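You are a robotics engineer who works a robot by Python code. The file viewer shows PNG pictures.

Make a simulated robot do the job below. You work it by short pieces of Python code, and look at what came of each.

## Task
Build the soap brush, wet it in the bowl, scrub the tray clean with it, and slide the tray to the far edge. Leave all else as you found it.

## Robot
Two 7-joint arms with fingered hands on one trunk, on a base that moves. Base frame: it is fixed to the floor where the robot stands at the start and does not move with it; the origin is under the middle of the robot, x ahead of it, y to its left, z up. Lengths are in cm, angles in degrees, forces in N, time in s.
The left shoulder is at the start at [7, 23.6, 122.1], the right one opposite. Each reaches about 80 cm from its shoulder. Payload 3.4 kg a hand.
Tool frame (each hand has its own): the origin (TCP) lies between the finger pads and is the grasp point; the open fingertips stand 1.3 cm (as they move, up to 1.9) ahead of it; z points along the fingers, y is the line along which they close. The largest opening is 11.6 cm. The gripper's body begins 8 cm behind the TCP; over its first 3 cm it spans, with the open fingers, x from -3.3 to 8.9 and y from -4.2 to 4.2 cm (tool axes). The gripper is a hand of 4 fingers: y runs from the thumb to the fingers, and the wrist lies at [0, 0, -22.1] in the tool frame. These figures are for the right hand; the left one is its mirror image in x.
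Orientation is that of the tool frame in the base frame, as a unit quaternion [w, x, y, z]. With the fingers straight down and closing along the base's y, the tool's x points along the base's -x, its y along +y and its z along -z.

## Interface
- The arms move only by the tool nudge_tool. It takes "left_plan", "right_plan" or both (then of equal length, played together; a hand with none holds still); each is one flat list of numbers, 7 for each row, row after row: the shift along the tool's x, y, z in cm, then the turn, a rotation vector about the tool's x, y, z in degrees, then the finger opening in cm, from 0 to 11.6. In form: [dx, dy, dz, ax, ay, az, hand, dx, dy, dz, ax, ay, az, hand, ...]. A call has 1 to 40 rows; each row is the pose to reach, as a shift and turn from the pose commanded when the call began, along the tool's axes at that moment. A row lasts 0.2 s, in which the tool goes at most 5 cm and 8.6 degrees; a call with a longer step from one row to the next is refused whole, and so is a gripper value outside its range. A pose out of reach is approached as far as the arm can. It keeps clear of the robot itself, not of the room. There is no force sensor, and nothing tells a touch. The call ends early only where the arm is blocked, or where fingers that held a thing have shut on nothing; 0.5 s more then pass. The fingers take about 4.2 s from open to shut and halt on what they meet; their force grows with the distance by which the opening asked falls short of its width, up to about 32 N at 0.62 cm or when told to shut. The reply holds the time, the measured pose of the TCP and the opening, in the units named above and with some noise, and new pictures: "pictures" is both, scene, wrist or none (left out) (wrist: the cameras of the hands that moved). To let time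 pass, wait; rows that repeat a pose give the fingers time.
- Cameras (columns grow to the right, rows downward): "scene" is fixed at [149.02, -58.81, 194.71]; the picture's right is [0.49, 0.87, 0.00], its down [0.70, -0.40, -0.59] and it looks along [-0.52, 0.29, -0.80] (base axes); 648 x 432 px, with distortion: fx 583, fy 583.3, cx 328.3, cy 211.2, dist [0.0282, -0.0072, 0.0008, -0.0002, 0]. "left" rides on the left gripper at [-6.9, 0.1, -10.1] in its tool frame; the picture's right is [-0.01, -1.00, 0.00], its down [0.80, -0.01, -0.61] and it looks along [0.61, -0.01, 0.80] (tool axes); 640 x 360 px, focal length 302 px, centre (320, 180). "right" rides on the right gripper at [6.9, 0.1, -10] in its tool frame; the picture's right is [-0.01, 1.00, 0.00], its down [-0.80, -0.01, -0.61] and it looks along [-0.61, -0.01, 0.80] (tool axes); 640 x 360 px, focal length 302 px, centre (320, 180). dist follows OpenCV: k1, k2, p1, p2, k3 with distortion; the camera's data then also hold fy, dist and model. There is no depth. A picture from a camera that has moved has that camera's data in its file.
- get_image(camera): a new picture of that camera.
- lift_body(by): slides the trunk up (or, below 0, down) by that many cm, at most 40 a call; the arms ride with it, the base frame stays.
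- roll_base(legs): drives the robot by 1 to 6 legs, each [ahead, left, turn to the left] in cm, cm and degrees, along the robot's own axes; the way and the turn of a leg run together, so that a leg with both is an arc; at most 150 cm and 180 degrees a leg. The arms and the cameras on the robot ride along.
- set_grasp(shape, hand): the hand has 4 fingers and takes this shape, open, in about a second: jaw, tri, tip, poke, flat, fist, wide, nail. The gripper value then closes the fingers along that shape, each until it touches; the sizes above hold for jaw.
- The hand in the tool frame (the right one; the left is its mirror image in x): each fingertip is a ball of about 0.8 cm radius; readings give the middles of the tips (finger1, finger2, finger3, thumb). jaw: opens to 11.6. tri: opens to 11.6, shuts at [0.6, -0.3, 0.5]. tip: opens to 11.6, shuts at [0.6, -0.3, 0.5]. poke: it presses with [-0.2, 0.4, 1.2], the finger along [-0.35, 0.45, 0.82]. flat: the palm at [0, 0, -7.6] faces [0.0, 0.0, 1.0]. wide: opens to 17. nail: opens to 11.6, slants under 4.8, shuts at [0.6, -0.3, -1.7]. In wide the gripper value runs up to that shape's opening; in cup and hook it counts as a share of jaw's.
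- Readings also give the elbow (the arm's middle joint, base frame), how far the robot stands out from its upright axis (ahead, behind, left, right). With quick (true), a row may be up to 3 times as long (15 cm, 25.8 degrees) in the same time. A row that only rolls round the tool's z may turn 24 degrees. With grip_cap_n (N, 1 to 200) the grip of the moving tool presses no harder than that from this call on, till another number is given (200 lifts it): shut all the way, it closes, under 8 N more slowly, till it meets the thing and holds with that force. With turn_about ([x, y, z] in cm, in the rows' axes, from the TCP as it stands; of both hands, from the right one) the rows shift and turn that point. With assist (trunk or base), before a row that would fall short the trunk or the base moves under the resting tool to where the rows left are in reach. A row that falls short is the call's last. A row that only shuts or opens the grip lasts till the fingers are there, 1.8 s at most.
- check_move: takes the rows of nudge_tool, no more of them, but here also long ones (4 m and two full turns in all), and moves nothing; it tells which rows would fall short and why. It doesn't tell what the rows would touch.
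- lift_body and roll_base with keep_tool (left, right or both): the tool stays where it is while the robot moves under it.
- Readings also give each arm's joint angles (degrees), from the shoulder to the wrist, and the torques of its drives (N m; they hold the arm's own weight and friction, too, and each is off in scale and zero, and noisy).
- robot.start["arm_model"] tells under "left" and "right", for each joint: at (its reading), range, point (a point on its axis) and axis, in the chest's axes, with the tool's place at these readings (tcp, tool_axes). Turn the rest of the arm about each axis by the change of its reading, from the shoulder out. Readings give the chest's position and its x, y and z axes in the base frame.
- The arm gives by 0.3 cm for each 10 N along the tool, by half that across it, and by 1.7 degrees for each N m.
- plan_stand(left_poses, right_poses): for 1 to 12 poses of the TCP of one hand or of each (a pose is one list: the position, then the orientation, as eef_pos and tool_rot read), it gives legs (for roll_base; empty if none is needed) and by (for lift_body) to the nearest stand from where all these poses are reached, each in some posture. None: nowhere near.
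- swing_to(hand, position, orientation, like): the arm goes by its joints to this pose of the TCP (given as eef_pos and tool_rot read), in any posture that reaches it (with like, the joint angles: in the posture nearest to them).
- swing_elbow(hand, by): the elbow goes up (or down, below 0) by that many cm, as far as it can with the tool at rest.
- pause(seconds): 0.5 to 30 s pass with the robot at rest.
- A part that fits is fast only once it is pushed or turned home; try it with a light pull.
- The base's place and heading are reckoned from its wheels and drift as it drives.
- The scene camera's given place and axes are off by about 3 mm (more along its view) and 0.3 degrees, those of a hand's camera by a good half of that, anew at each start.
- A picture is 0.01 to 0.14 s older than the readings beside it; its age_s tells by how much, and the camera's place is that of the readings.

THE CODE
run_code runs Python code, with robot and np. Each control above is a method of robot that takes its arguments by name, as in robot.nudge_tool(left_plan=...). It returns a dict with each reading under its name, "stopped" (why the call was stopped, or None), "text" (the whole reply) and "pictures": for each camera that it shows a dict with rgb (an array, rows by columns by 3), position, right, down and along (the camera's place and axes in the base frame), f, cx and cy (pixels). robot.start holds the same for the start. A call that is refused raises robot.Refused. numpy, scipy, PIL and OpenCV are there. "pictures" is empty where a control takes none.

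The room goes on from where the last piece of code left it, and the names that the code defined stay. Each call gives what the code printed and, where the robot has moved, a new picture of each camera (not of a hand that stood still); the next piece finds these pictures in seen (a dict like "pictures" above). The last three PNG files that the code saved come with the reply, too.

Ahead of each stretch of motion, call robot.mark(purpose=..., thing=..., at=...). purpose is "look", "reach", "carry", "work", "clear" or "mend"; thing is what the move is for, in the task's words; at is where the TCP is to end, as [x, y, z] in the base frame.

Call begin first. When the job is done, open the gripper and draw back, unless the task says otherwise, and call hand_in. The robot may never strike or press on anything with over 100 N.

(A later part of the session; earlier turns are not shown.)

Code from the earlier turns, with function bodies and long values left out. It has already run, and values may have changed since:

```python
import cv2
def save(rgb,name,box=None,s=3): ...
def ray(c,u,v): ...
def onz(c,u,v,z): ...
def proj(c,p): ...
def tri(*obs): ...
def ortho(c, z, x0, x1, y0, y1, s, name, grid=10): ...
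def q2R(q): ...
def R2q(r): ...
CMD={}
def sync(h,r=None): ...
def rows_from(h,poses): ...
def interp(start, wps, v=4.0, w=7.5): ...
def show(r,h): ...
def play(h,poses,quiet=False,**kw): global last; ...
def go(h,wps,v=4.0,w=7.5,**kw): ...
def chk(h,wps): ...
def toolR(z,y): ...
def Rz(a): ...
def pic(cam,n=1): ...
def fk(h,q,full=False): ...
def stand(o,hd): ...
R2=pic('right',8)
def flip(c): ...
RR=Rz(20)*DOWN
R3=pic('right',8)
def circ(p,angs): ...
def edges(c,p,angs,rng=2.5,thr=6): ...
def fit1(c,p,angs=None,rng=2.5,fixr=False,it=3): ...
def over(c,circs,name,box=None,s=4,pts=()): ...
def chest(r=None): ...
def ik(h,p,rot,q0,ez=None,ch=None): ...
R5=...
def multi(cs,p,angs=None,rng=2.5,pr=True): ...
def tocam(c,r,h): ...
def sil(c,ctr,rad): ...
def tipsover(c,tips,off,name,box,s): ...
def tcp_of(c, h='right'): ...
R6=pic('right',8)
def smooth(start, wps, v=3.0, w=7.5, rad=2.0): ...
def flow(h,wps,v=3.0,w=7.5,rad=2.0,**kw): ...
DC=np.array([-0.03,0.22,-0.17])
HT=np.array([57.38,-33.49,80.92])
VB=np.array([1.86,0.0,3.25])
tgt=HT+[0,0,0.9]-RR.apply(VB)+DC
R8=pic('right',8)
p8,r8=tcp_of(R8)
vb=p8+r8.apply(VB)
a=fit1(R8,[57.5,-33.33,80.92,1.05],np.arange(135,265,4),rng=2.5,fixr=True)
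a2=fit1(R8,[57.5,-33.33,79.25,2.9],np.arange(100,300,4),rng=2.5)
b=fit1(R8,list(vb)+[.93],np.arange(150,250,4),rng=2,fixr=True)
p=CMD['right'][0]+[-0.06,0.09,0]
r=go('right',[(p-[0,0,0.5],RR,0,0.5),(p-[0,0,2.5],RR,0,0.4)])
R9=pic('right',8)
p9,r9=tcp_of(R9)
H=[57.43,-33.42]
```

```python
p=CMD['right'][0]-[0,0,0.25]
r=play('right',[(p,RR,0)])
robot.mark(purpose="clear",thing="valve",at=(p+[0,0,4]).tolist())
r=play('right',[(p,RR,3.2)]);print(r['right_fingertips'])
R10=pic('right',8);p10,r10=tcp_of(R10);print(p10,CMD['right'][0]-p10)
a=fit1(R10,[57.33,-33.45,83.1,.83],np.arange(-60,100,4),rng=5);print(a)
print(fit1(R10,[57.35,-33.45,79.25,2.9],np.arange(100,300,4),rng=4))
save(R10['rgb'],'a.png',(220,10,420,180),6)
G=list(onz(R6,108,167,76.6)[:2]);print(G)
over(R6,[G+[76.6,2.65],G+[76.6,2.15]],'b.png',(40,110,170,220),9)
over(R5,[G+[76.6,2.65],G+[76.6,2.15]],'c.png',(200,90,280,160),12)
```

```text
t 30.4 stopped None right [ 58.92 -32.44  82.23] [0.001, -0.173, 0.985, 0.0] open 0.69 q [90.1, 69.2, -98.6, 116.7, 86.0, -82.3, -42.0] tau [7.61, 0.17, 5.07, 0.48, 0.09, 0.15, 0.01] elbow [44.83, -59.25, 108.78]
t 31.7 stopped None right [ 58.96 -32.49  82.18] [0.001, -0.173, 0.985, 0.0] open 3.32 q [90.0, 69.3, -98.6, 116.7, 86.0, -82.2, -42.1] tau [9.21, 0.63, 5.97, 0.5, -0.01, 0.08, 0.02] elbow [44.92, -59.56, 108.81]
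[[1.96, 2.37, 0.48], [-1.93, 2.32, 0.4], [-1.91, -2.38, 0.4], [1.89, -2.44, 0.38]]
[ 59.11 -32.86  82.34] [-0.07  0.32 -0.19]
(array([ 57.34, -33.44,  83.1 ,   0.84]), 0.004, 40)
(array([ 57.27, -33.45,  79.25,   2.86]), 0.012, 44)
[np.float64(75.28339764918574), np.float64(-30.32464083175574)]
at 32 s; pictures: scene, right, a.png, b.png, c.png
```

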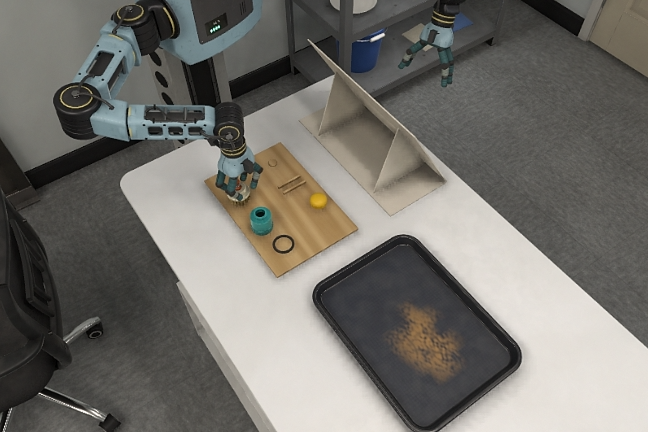

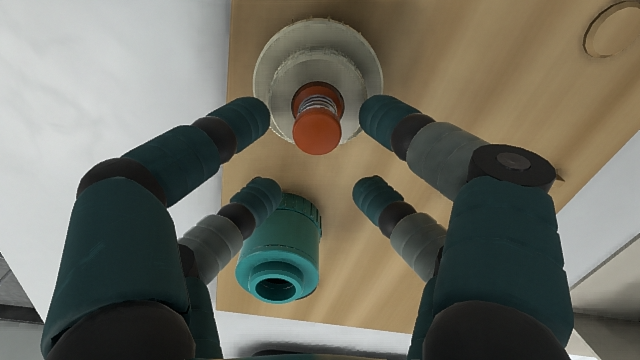

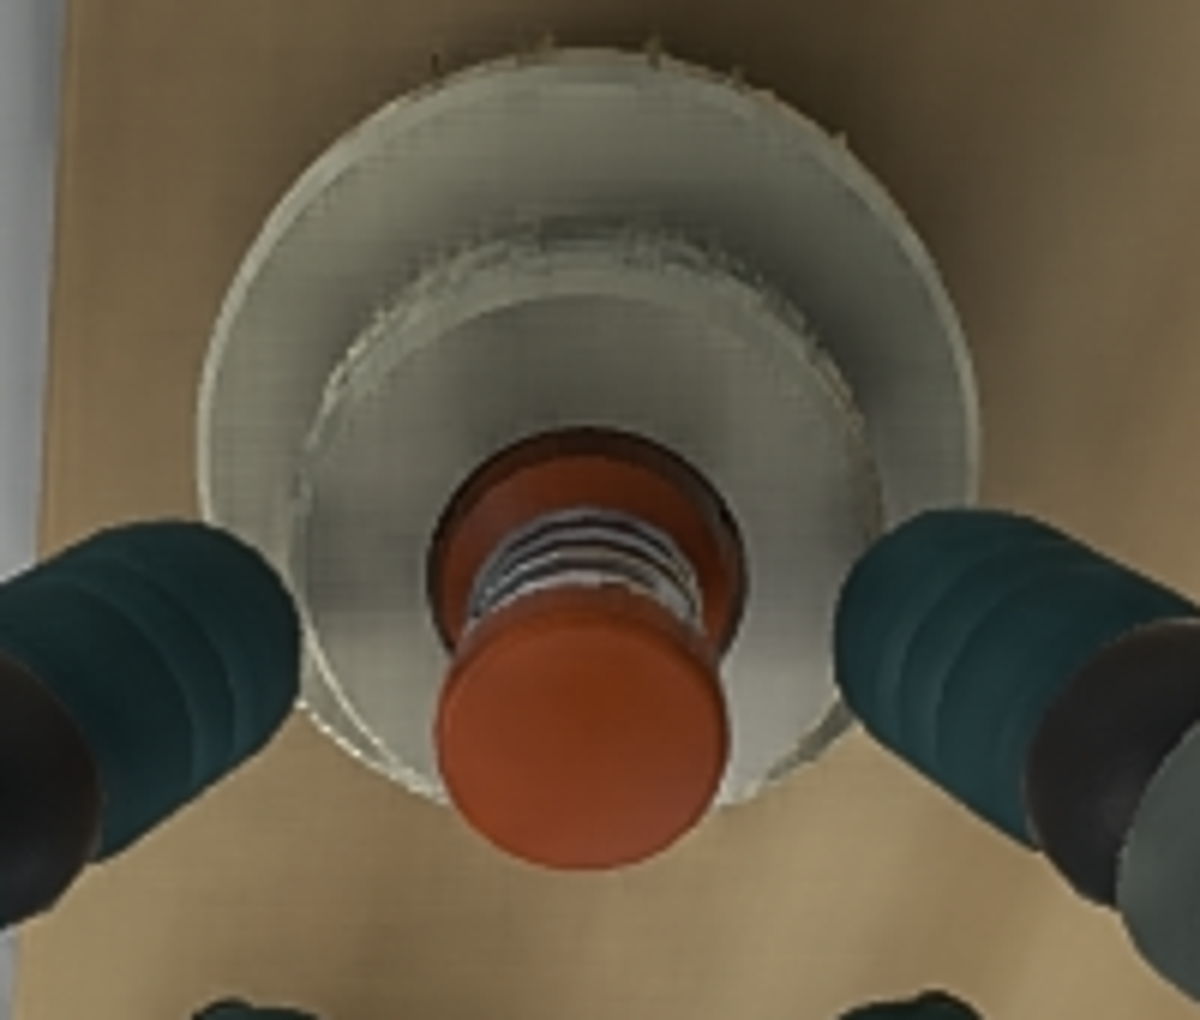

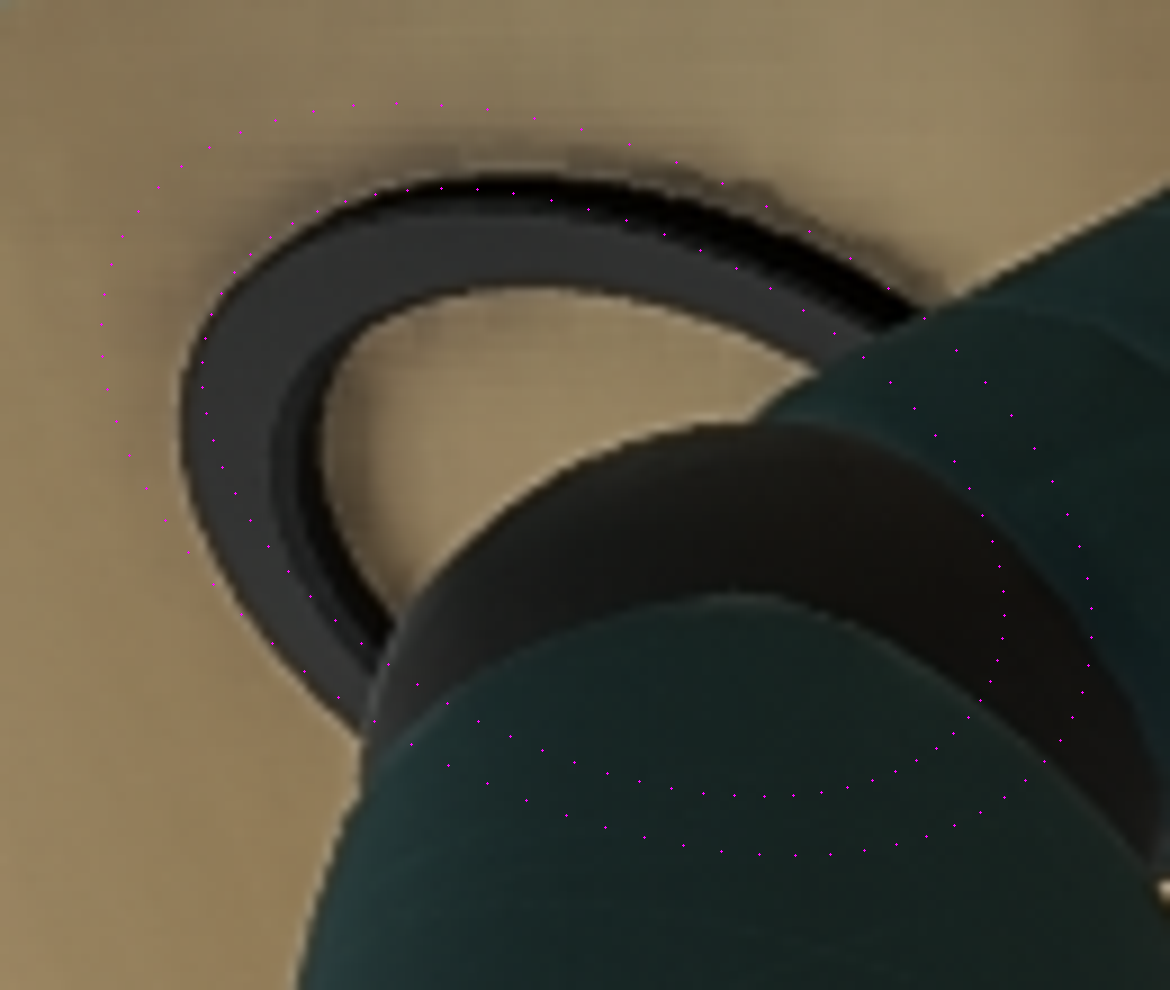

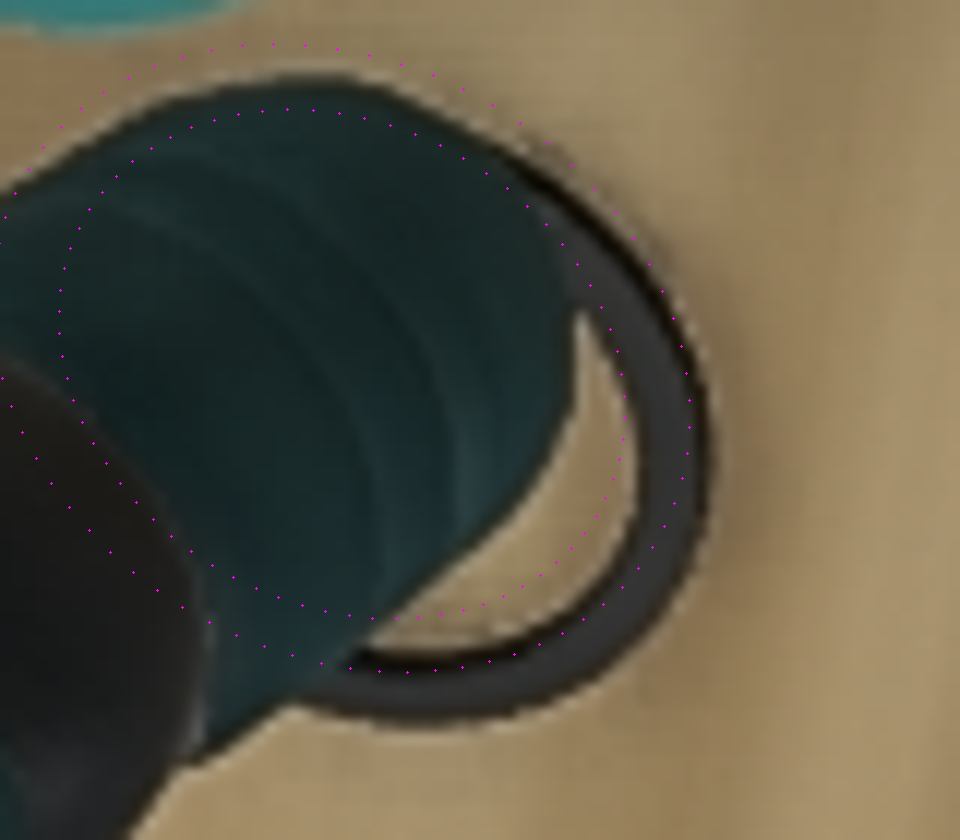

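```python
DC=np.array([-0.05,0.26,-0.19])
G=np.array([75.6,-30.0,76.3])
tgt=G+[0,0,5.0]+DC
robot.mark(purpose="reach",thing="seal ring of the soap brush",at=(G+DC).tolist())
r=robot.set_grasp(shape='nail',hand='right');last=r;print(r['right_fingertips'],r['right_opening'],r['right_eef_pos'])
CMD['right'][2]=4.7
p=CMD['right'][0]
r=flow('right',[([p[0]+0.5,p[1],86],RR,4.7),([tgt[0],tgt[1],86],RR,4.7),(tgt,RR,4.7)],v=1.8,rad=2)
print(r['right_fingertips'])
R11=pic('right',8);p11,r11=tcp_of(R11);print(p11,CMD['right'][0]-p11,(RR.inv()*r11).as_rotvec(degrees=True))
over(R11,[list(G[:2])+[76.6,2.6],list(G[:2])+[76.6,2.15]],'a.png',(140,20,500,290),4)
```

```text
[[1.92, 6.46, 0.47], [-1.87, 6.37, 0.46], [-1.9, -6.36, 0.51], [1.9, -6.63, 0.48]] 11.46 [58.96, -32.49, 82.18]
t 36.0 stopped None right [ 75.48 -29.77  81.03] [0.0, -0.173, 0.985, -0.001] open 4.71 q [87.0, 41.9, -96.1, 64.2, 91.4, -81.6, -67.4] tau [13.77, 1.33, 5.36, 0.31, -0.07, 0.17, 0.06] elbow [51.24, -47.85, 107.76]
[[1.94, 2.82, -1.44], [-1.94, 2.79, -1.41], [-1.96, -2.82, -1.33], [1.89, -2.77, -1.39]]
[ 75.56 -30.02  81.44] [-0.01  0.28 -0.33] [0.08 0.02 0.12]
at 36 s; pictures: scene, right, a.png
```

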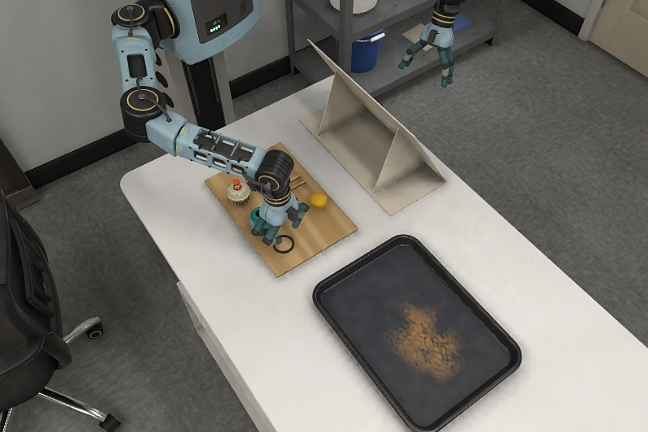

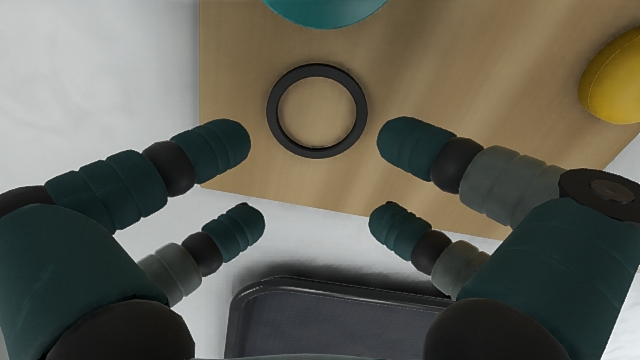

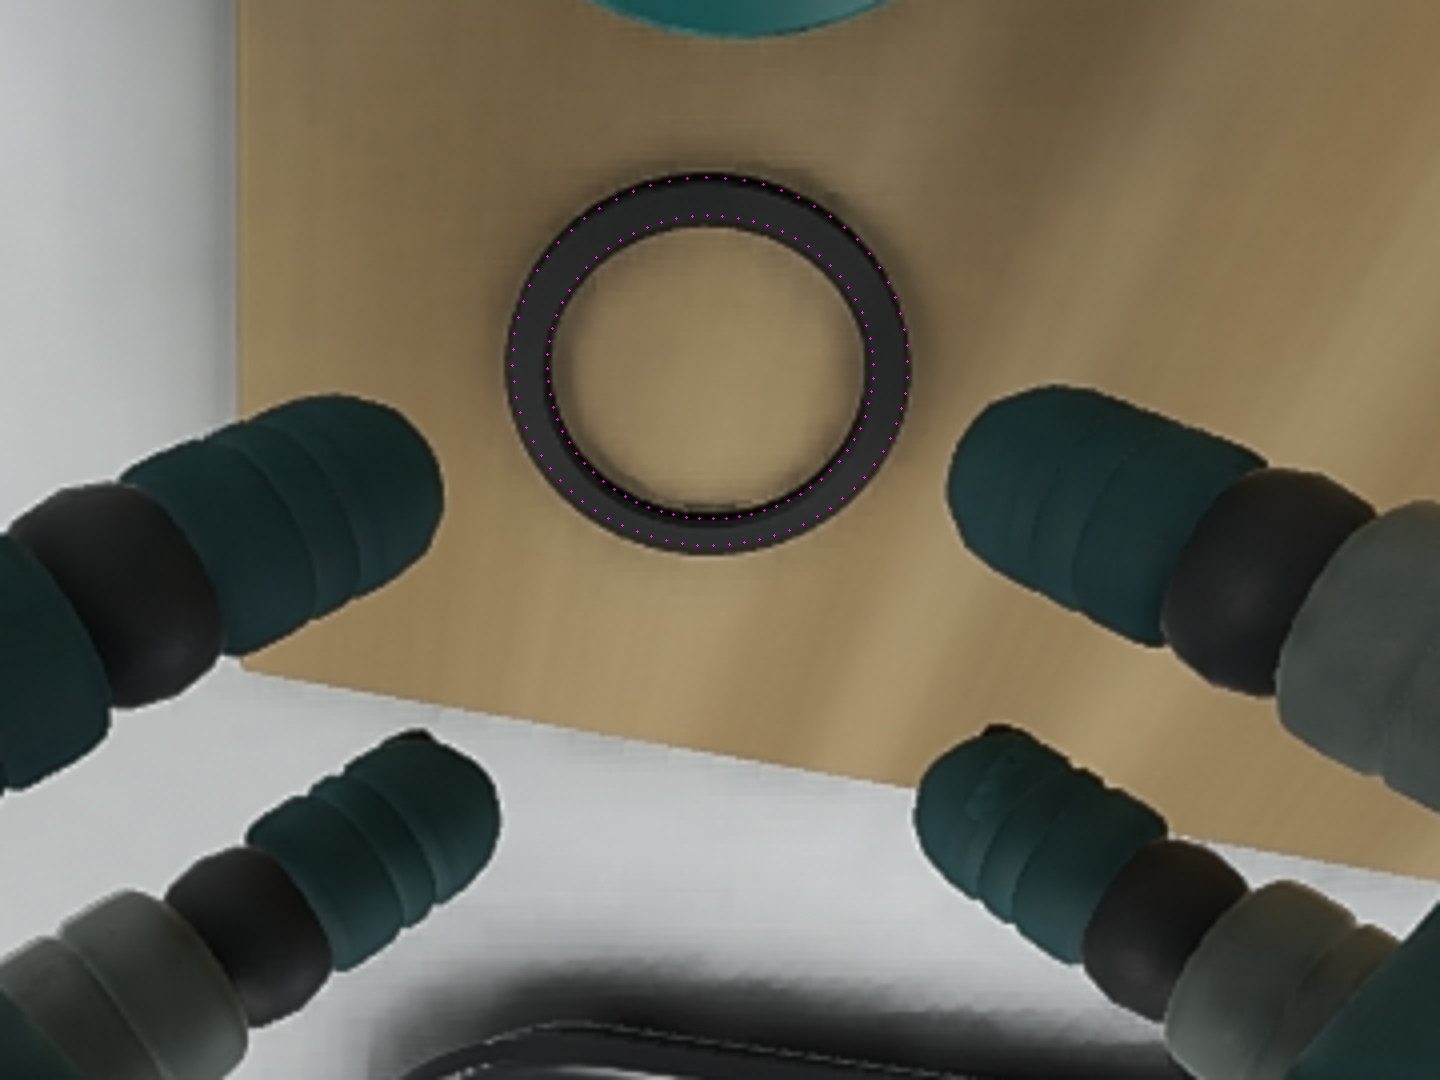

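```python
for z in (76.5,76.7,76.9):
    g=list(onz(R11,317,111.5,z))
    print(z,'outer far',fit1(R11,g+[2.66],np.arange(-70,110,4)),'inner near',fit1(R11,g+[2.1],np.arange(115,290,4)))
    print('   R6',fit1(R6,[75.6,-30,z,2.66],np.arange(-110,0,4),rng=4,fixr=True))
for z in (76.1,76.3):
    print(z,'outer near bottom',fit1(R11,[75.6,-30,z,2.66],np.arange(125,280,4)),'inner far bottom',fit1(R11,[75.6,-30,z,2.1],np.arange(-60,100,4)))
def corner(c,u,v):
    g=cv2.cvtColor(c['rgb'],cv2.COLOR_RGB2LAB)[...,2].astype(np.float32)
    return cv2.cornerSubPix(g,np.array([[[u,v]]],np.float32),(4,4),(-1,-1),(3,30,0.01))[0,0]
ob=[(c,*corner(c,u,v)) for c,u,v in ((R11,200,187),(R6,36,235),(R3,238.3,273.5),(R2,309,305.5),(R10,217,312),(R8,236,288))]
print([o[1:] for o in ob]);print(tri(*ob))
```

```text
76.5 outer far (array([ 75.75, -29.98,  76.5 ,   2.7 ]), 0.005, 45) inner near (array([ 75.72, -29.99,  76.5 ,   2.1 ]), 0.005, 44)
   R6 (array([ 75.91, -30.08,  76.5 ,   2.66]), 0.005, 17)
76.7 outer far (array([ 75.66, -30.01,  76.7 ,   2.66]), 0.004, 45) inner near (array([ 75.63, -30.02,  76.7 ,   2.07]), 0.003, 43)
   R6 (array([ 75.71, -29.93,  76.7 ,   2.66]), 0.004, 17)
76.9 outer far (array([ 75.57, -30.04,  76.9 ,   2.62]), 0.005, 45) inner near (array([ 75.53, -30.05,  76.9 ,   2.04]), 0.004, 35)
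   R6 (array([ 75.49, -29.78,  76.9 ,   2.66]), 0.004, 16)
76.1 outer near bottom (array([ 75.81, -29.97,  76.1 ,   2.72]), 0.004, 39) inner far bottom (array([ 75.59, -30.02,  76.1 ,   2.21]), 0.026, 26)
76.3 outer near bottom (array([ 75.72, -29.99,  76.3 ,   2.68]), 0.004, 39) inner far bottom (array([ 75.73, -29.99,  76.3 ,   2.11]), 0.006, 40)
[(np.float32(198.82004), np.float32(184.67441)), (np.float32(35.367943), np.float32(234.72893)), (np.float32(238.36162), np.float32(273.6126)), (np.float32(308.67258), np.float32(305.59424)), (np.float32(215.5875), np.float32(309.49457)), (np.float32(239.21957), np.float32(285.92752))]
(array([ 82.6 , -35.06,  76.45]), [0.39, 0.06, 0.34, 0.42, 0.29, 1.45])
at 36 s; pictures: none, as the robot has not moved
```

```python
p=CMD['right'][0]+[0.10,0.01,0]
r=go('right',[(p-[0,0,1.5],RR,5.1,1.5),(p-[0,0,4.4],RR,5.1,1.2),(p-[0,0,5.2],RR,5.1,0.4)]);print(r['right_fingertips'])
R12=pic('right',8);p12,r12=tcp_of(R12);print(p12,CMD['right'][0]-p12,(RR.inv()*r12).as_rotvec(degrees=True))
a=fit1(R12,[75.66,-30.01,76.68,2.08],np.arange(150,250,4),rng=4,fixr=True);b=fit1(R12,[75.66,-30.01,76.68,2.67],np.arange(-10,50,3),rng=4,fixr=True);print(a,b,r12.inv().apply(a[0][:3]-p12))
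over(R12,[[75.66,-30.01,76.68,2.67],[75.66,-30.01,76.68,2.08]],'a.png',(170,70,470,270),5)
```

```text
t 37.9 stopped None right [ 75.69 -29.86  75.87] [-0.001, -0.174, 0.985, 0.0] open 5.1 q [81.1, 39.4, -96.1, 59.8, 89.8, -76.2, -68.9] tau [13.91, 1.22, 5.14, 0.37, -0.08, 0.17, 0.07] elbow [51.36, -46.98, 105.26]
[[1.94, 3.12, -1.17], [-1.91, 3.11, -1.08], [-1.95, -3.09, -1.1], [1.97, -3.11, -1.21]]
[ 75.66 -29.95  76.03] [-0.01  0.22 -0.12] [0.15 0.05 0.11]
(array([ 75.57, -29.97,  76.68,   2.08]), 0.003, 25) (array([ 75.53, -29.98,  76.68,   2.67]), 0.007, 20) [ 0.09  0.   -0.65]
at 38 s; pictures: scene, right, a.png
```

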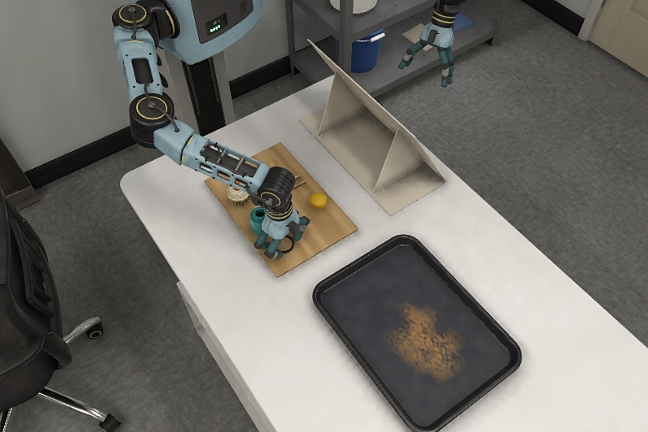

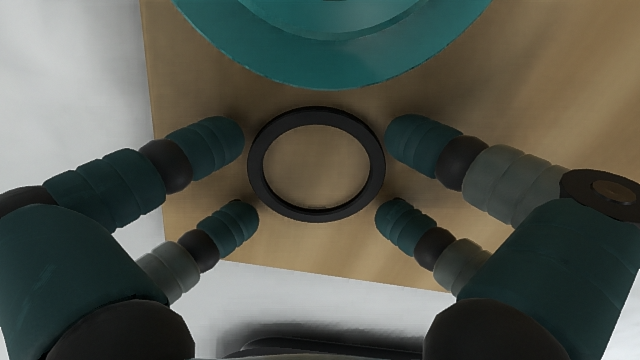

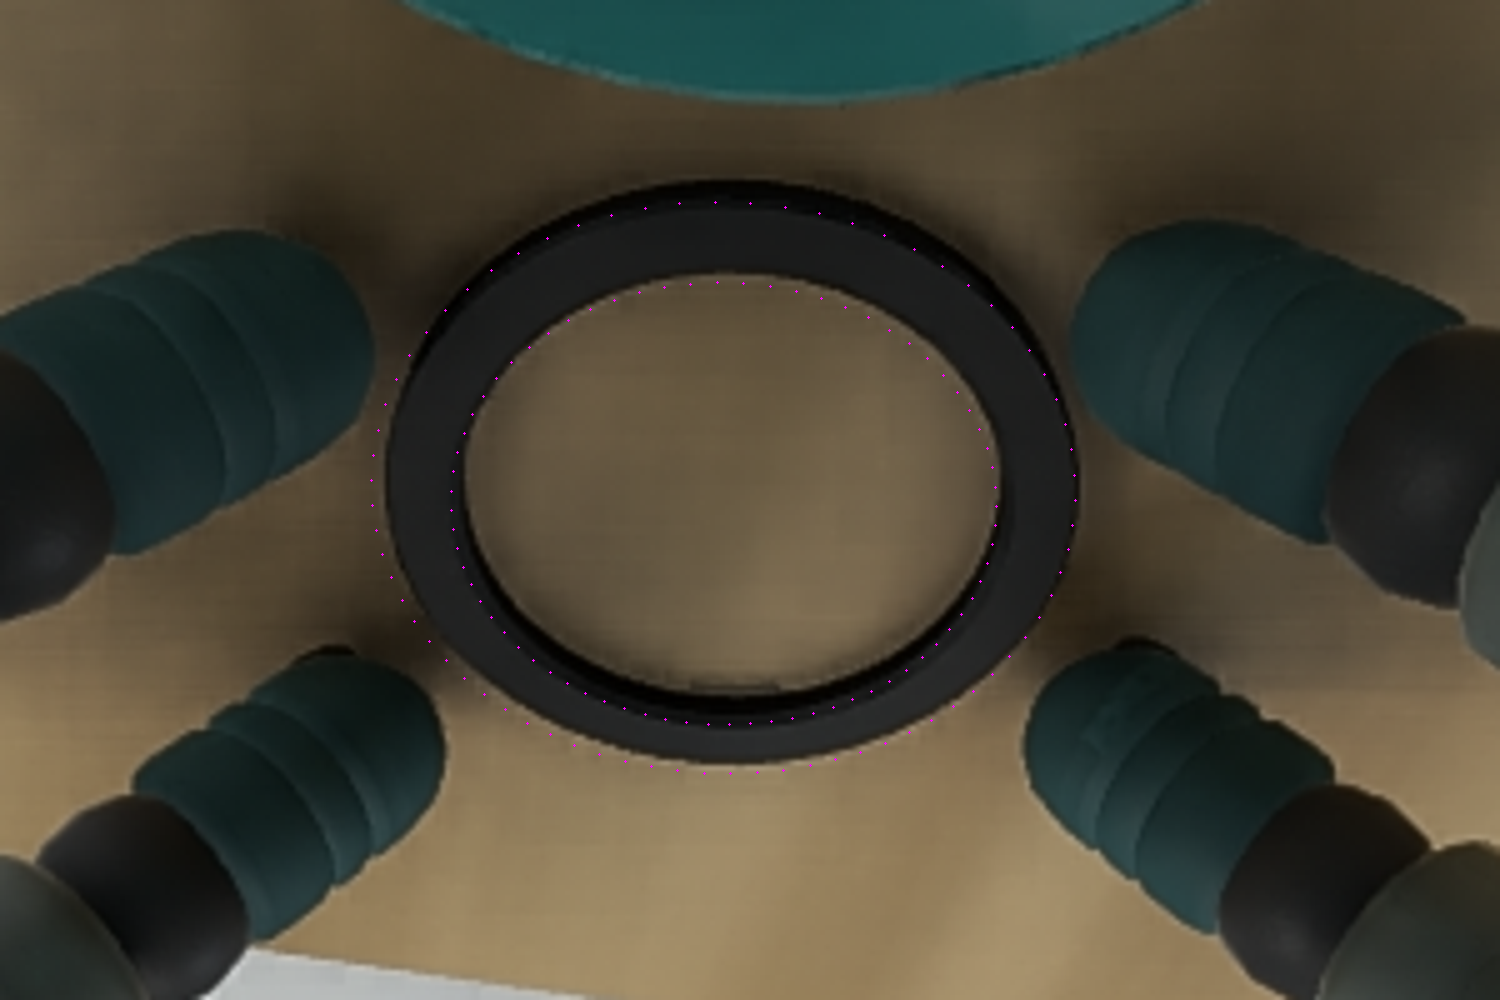

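```python
p=CMD['right'][0]+RR.apply([0.08,0,0])
r=play('right',[(p-[0,0,.2],RR,4.7),(p-[0,0,.4],RR,4.7),(p-[0,0,.55],RR,4.7)],grip_cap_n=5);print(r['right_fingertips'])
R13=pic('right',8);p13,r13=tcp_of(R13);print(p13,CMD['right'][0]-p13,(RR.inv()*r13).as_rotvec(degrees=True))
over(R13,[[75.66,-30.01,76.68,2.67],[75.66,-30.01,76.68,2.08]],'a.png',(170,70,470,270),5)
```

```text
t 39.0 stopped None right [ 75.57 -29.79  75.49] [0.0, -0.174, 0.985, 0.0] open 4.49 q [80.6, 39.2, -96.1, 59.5, 89.6, -75.7, -68.9] tau [12.09, 1.6, 4.39, 0.45, 0.14, 0.17, 0.02] elbow [51.24, -46.86, 105.05]
[[1.85, 2.75, -1.34], [-1.92, 2.66, -1.4], [-1.91, -2.65, -1.41], [1.86, -2.73, -1.45]]
[ 75.45 -29.95  75.66] [ 0.12  0.19 -0.3 ] [ 0.2  -0.02  0.08]
at 39 s; pictures: scene, right, a.png
```

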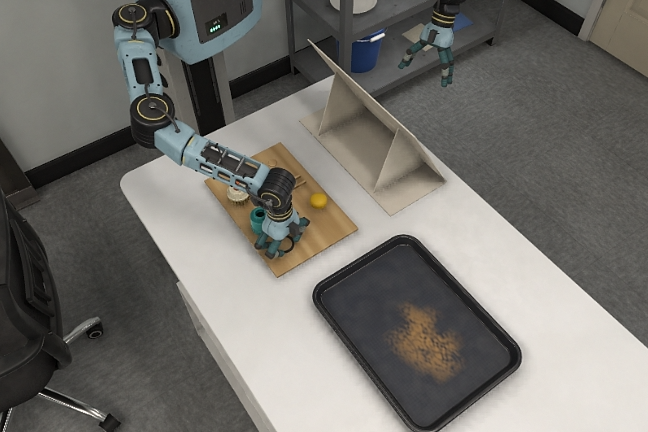

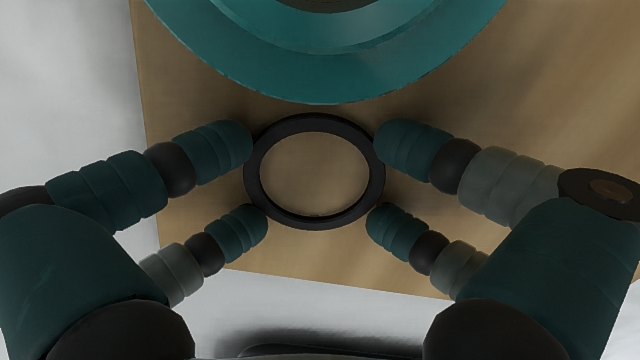

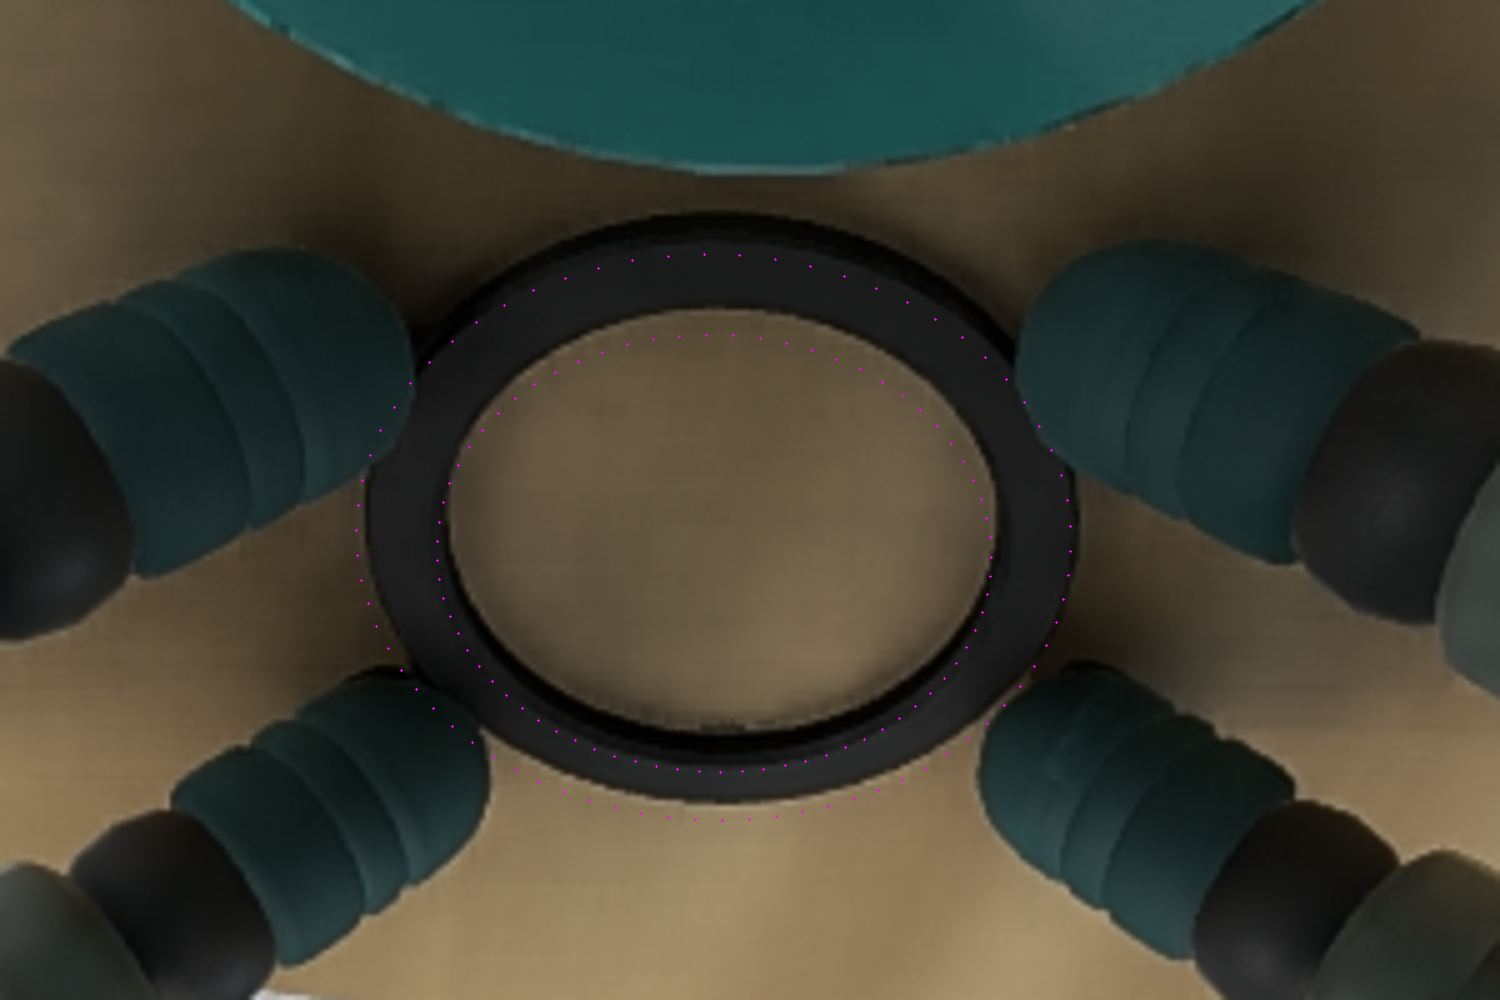

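```python
p=CMD['right'][0]
r=play('right',[(p,RR,0)],grip_cap_n=5);print(r['right_fingertips'])
R14=pic('right',4)
robot.mark(purpose="carry",thing="seal ring onto the head's neck",at=[57.3,-33.2,78.4])
r=go('right',[(p+[0,0,4],RR,0,0.8)]);print(r['right_fingertips'])
R15=pic('right',8);p15,r15=tcp_of(R15);print(p15,CMD['right'][0]-p15)
save(R14['rgb'],'a.png',(170,70,470,270),5)
save(R15['rgb'],'b.png',(170,70,470,270),5)
```

```text
t 40.4 stopped None right [ 75.59 -29.81  75.42] [-0.001, -0.174, 0.985, 0.001] open 2.88 q [80.5, 39.2, -96.1, 59.5, 89.6, -75.7, -69.0] tau [13.97, 1.46, 4.98, 0.27, 0.02, 0.14, 0.03] elbow [51.24, -46.86, 105.05]
[[1.88, 2.27, -1.73], [-1.89, 2.32, -1.71], [-1.89, -2.37, -1.72], [1.9, -2.23, -1.79]]
t: 41.9
left_eef_pos: [52.13, 27.07, 88.29]
left_tool_rot: [0.1, 0.833, -0.519, 0.164]
left_opening: 11.59
left_shape: jaw
left_fingertips: [[-1.94, 6.56, 0.47], [1.92, 6.63, 0.48], [1.93, -6.62, 0.51], [-1.9, -6.6, 0.51]]
left_joint angles: [58.9, 45.5, -37.3, 71.8, -99.5, 100.9, 22.5]
left_joint torques: [12.09, 4.19, 5.77, 3.21, 0.29, -0.3, -0.09]
left_elbow: [19.34, 27.26, 100.5]
right_eef_pos: [75.5, -29.88, 79.32]
right_tool_rot: [0.0, -0.174, 0.985, 0.0]
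right_opening: 1.2
right_shape: nail
right_fingertips: [[1.9, 1.4, -1.79], [-1.98, 1.42, -1.85], [-1.88, -1.46, -1.75], [1.87, -1.42, -1.6]]
right_joint angles: [85.8, 41.2, -97.4, 63.2, 91.6, -79.2, -67.6]
right_joint torques: [14.57, 0.66, 5.17, -0.2, 0.05, 0.02, -0.01]
right_elbow: [51.15, -47.98, 107.14]
right joints allow a turn about the tool's z of: [240.0, -100.0]
trunk travel left (down, up): [-59.8, 34.2]
robot x, y, heading: [10.2, -21.06, 20.0]
stands out: [63.9, 26.3, 49.4, 45.8]
chest position: [10.26, -20.81, 109.04]
chest axes: [[0.9387, 0.3447, -0.0033], [-0.3447, 0.9387, -0.0002], [0.003, 0.0013, 1.0]]
stopped in row 5 (right hand): the held thing left the tool; the commanded pose is now the measured one
t 41.9 stopped stopped in row 5 (right hand): the held thing left the tool; the commanded pose is now the measured one right [ 75.5  -29.88  79.32] [0.0, -0.174, 0.985, 0.0] open 1.2 q [85.8, 41.2, -97.4, 63.2, 91.6, -79.2, -67.6] tau [14.57, 0.66, 5.17, -0.2, 0.05, 0.02, -0.01] elbow [51.15, -47.98, 107.14]
[[1.9, 1.4, -1.79], [-1.98, 1.42, -1.85], [-1.88, -1.46, -1.75], [1.87, -1.42, -1.6]]
[ 75.57 -29.96  79.56] [-0.07  0.08 -0.24]
at 42 s; pictures: scene, right, a.png, b.png
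```

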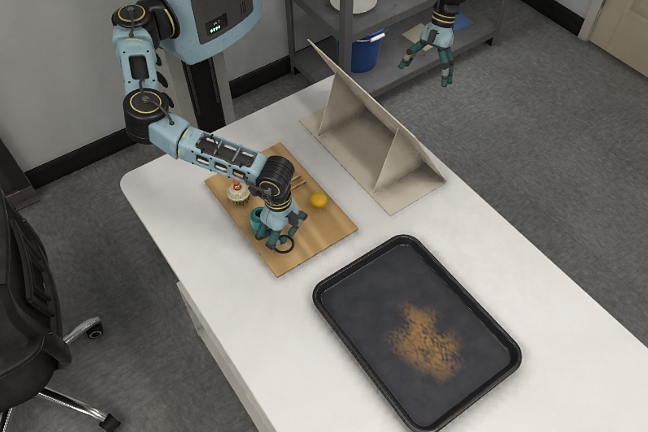

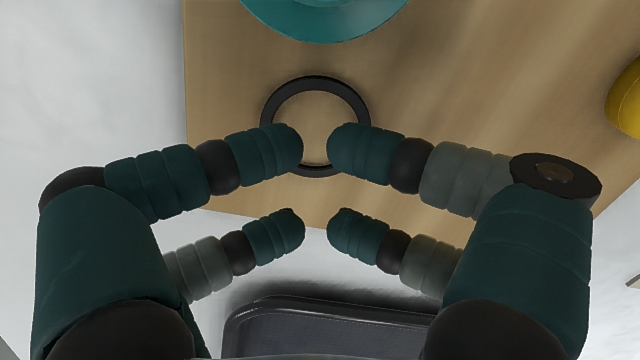

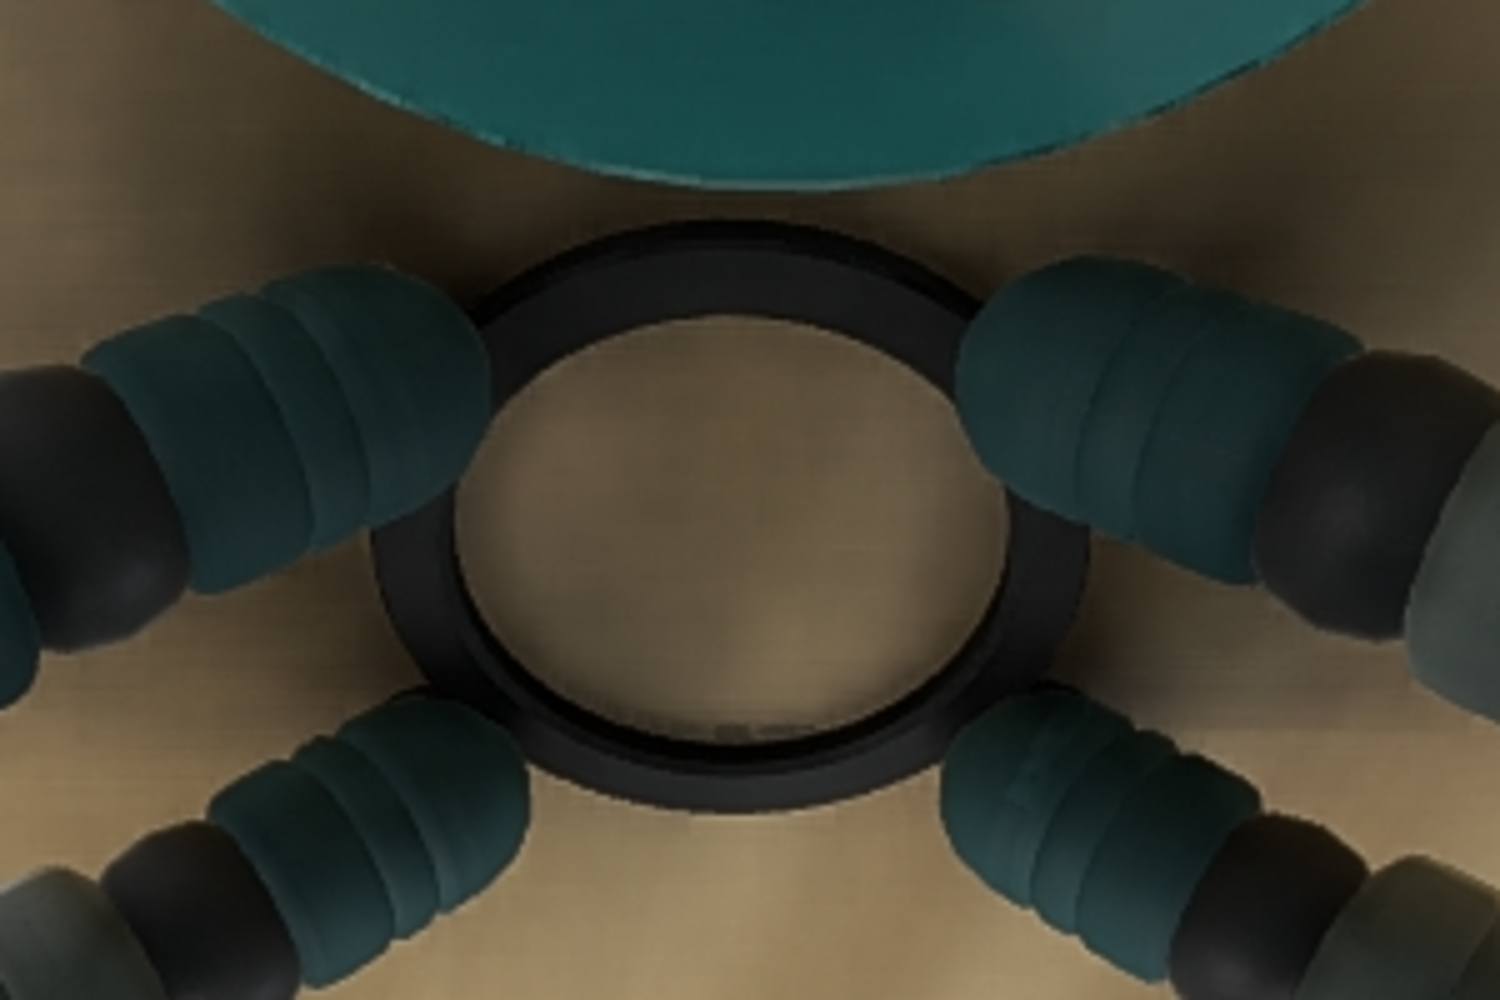

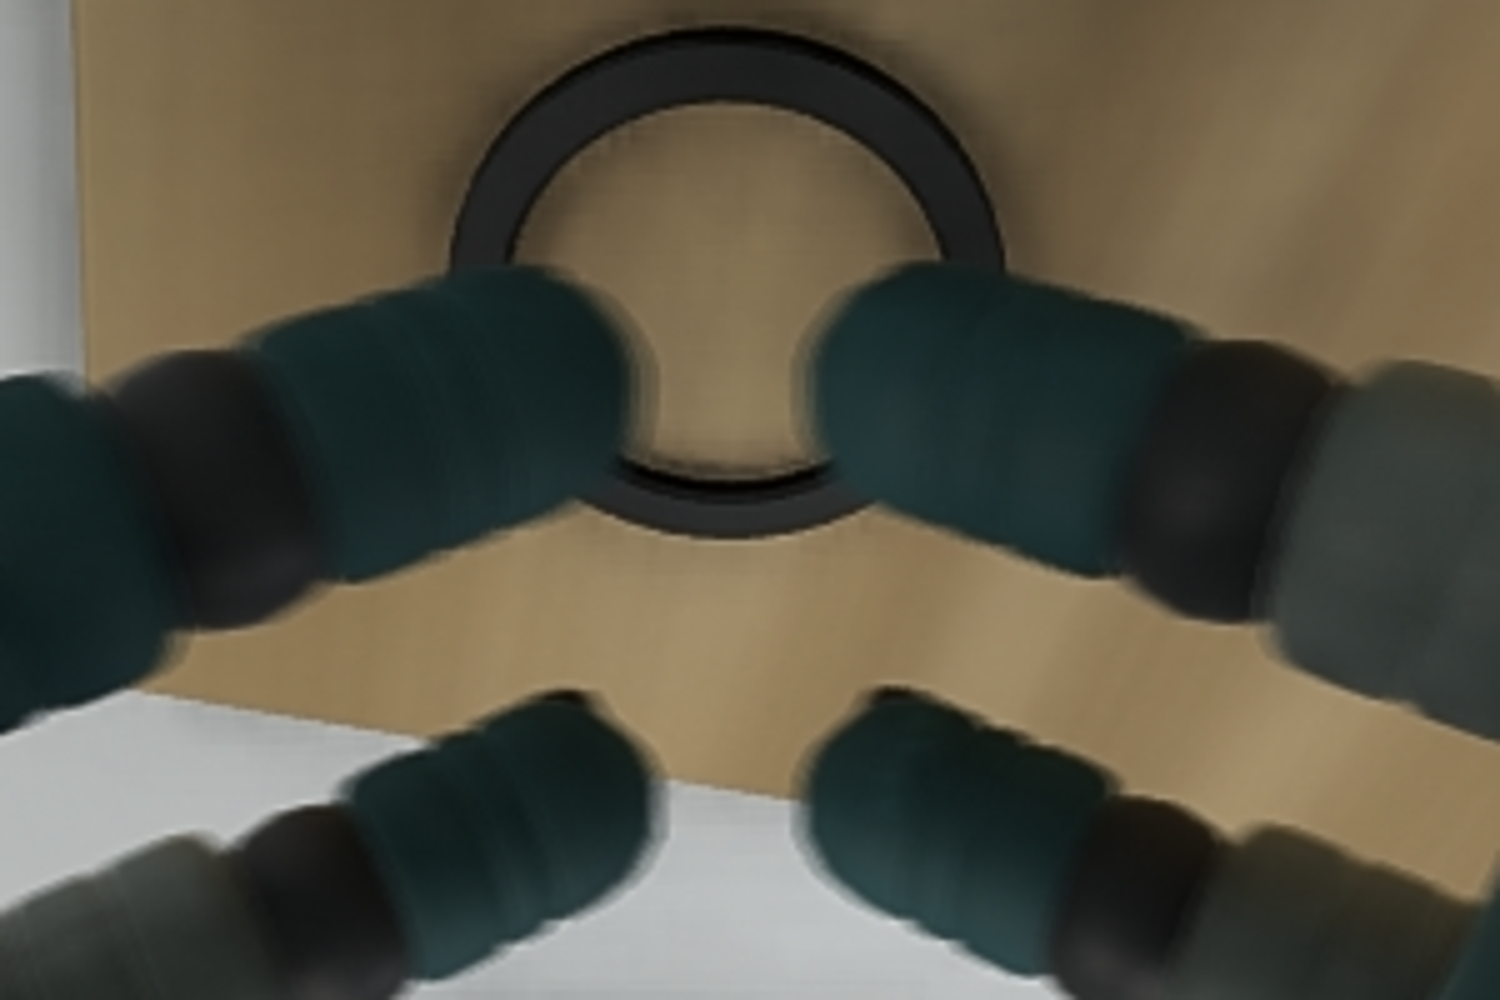

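```python
a=fit1(R15,[75.6,-30.0,76.68,2.08],np.arange(135,265,4),rng=4,fixr=True);print(a,r15.inv().apply(a[0][:3]-p15))
d=a[0][:3]-p15;p=CMD['right'][0].copy();p[:2]+=d[:2]*0.7;print(d)
robot.mark(purpose="mend",thing="seal ring, gripped anew",at=[float(p[0]),float(p[1]),75.0])
Z=lambda z:np.array([p[0],p[1],z])
ps=[(Z(z),RR,5.1) for z in np.linspace(79.1,76.3,9)]+[(Z(75.9),RR,5.1),(Z(75.6),RR,5.1),(Z(75.4),RR,4.7),(Z(75.2),RR,4.7),(Z(75.05),RR,0),(Z(74.92),RR,0),(Z(74.92),RR,0),(Z(74.92),RR,0)]
r=play('right',ps,grip_cap_n=5);print(r['right_fingertips'])
R16=pic('right',8);p16,r16=tcp_of(R16);print(p16,CMD['right'][0]-p16)
def gam(c,g=0.6): return np.clip(255*(c['rgb']/255.)**g,0,255).astype(np.uint8)
save(gam(R16),'a.png',(170,70,470,270),5)
```

```text
(array([ 75.65, -30.02,  76.68,   2.08]), 0.004, 33) [-0.05 -0.08  2.88]
[ 0.08 -0.06 -2.88]
t 45.9 stopped None right [ 75.62 -29.85  75.06] [0.002, -0.172, 0.985, -0.002] open 3.13 q [80.9, 39.0, -97.3, 59.2, 90.3, -74.8, -69.1] tau [10.66, 0.62, 4.16, 0.91, 0.46, 0.41, -0.02] elbow [51.26, -46.99, 105.35]
[[1.92, 2.22, -1.86], [-1.94, 2.28, -1.87], [-1.85, -2.37, -1.78], [1.84, -2.49, -1.79]]
[ 75.7  -30.06  75.37] [-0.14  0.14 -0.45]
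at 46 s; pictures: scene, right, a.png
```

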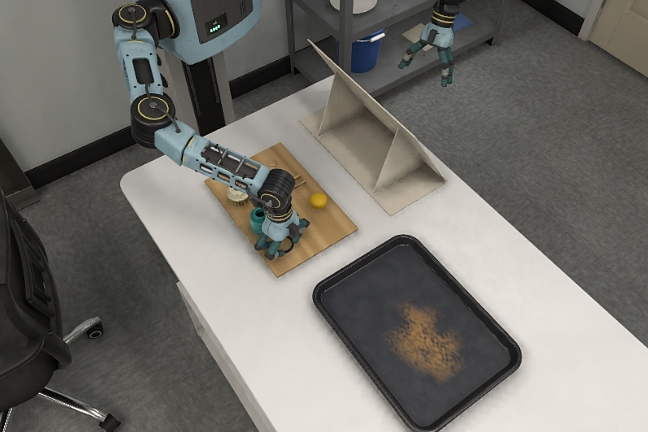

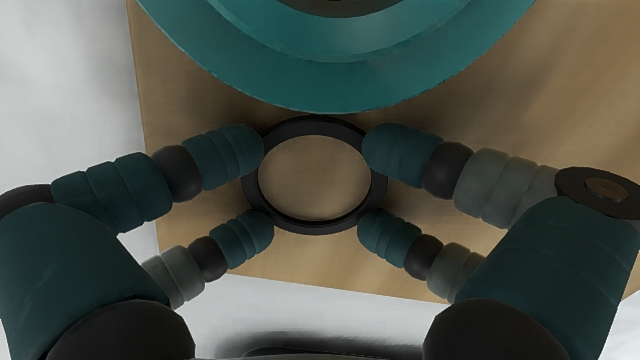

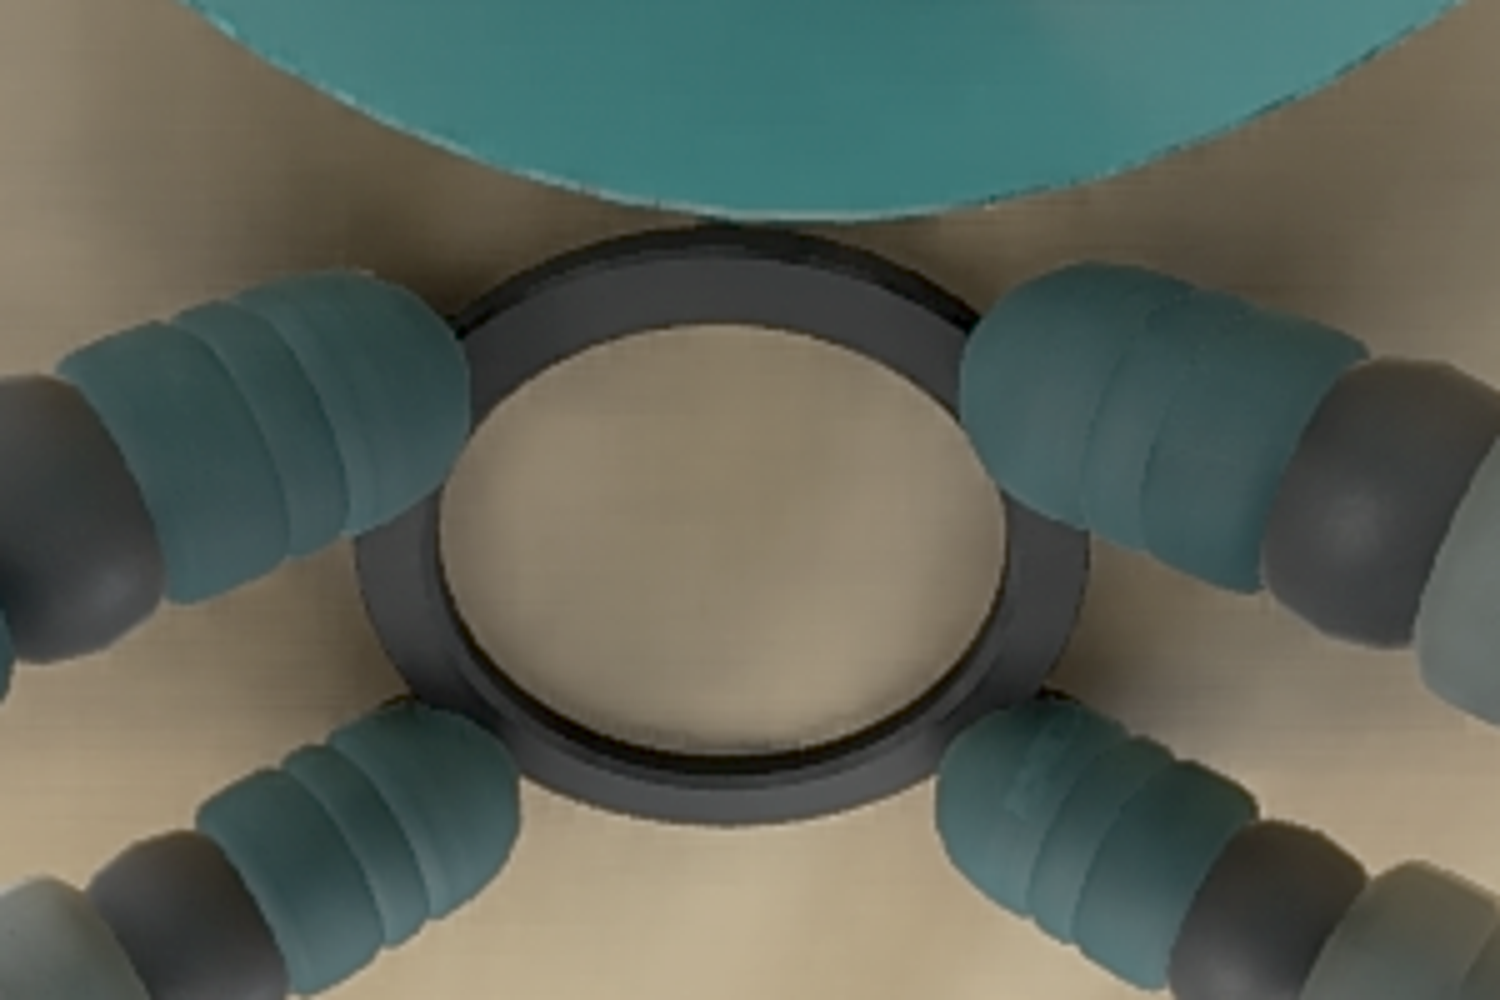

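```python
p=CMD['right'][0]
robot.mark(purpose="carry",thing="seal ring onto the head's neck",at=[57.3,-33.2,78.4])
r=go('right',[(p+[0,0,0.4],RR,0,0.4),(p+[0,0,2.8],RR,0,0.8)]);print(r['right_fingertips'])
R17=pic('right',8);p17,r17=tcp_of(R17);print(p17,CMD['right'][0]-p17)
save(gam(R17),'a.png',(170,70,470,270),5)
```

```text
t 47.3 stopped None right [ 75.55 -29.71  77.63] [0.001, -0.172, 0.985, 0.0] open 3.16 q [83.3, 40.4, -96.2, 61.8, 90.3, -78.1, -68.1] tau [14.72, 1.69, 5.39, 0.21, 0.03, 0.02, -0.01] elbow [51.31, -47.43, 105.97]
[[1.92, 2.22, -1.86], [-1.86, 2.45, -1.77], [-1.85, -2.37, -1.78], [1.92, -2.32, -1.8]]
[ 75.56 -29.95  77.99] [-0.    0.03 -0.27]
at 47 s; pictures: scene, right, a.png
```

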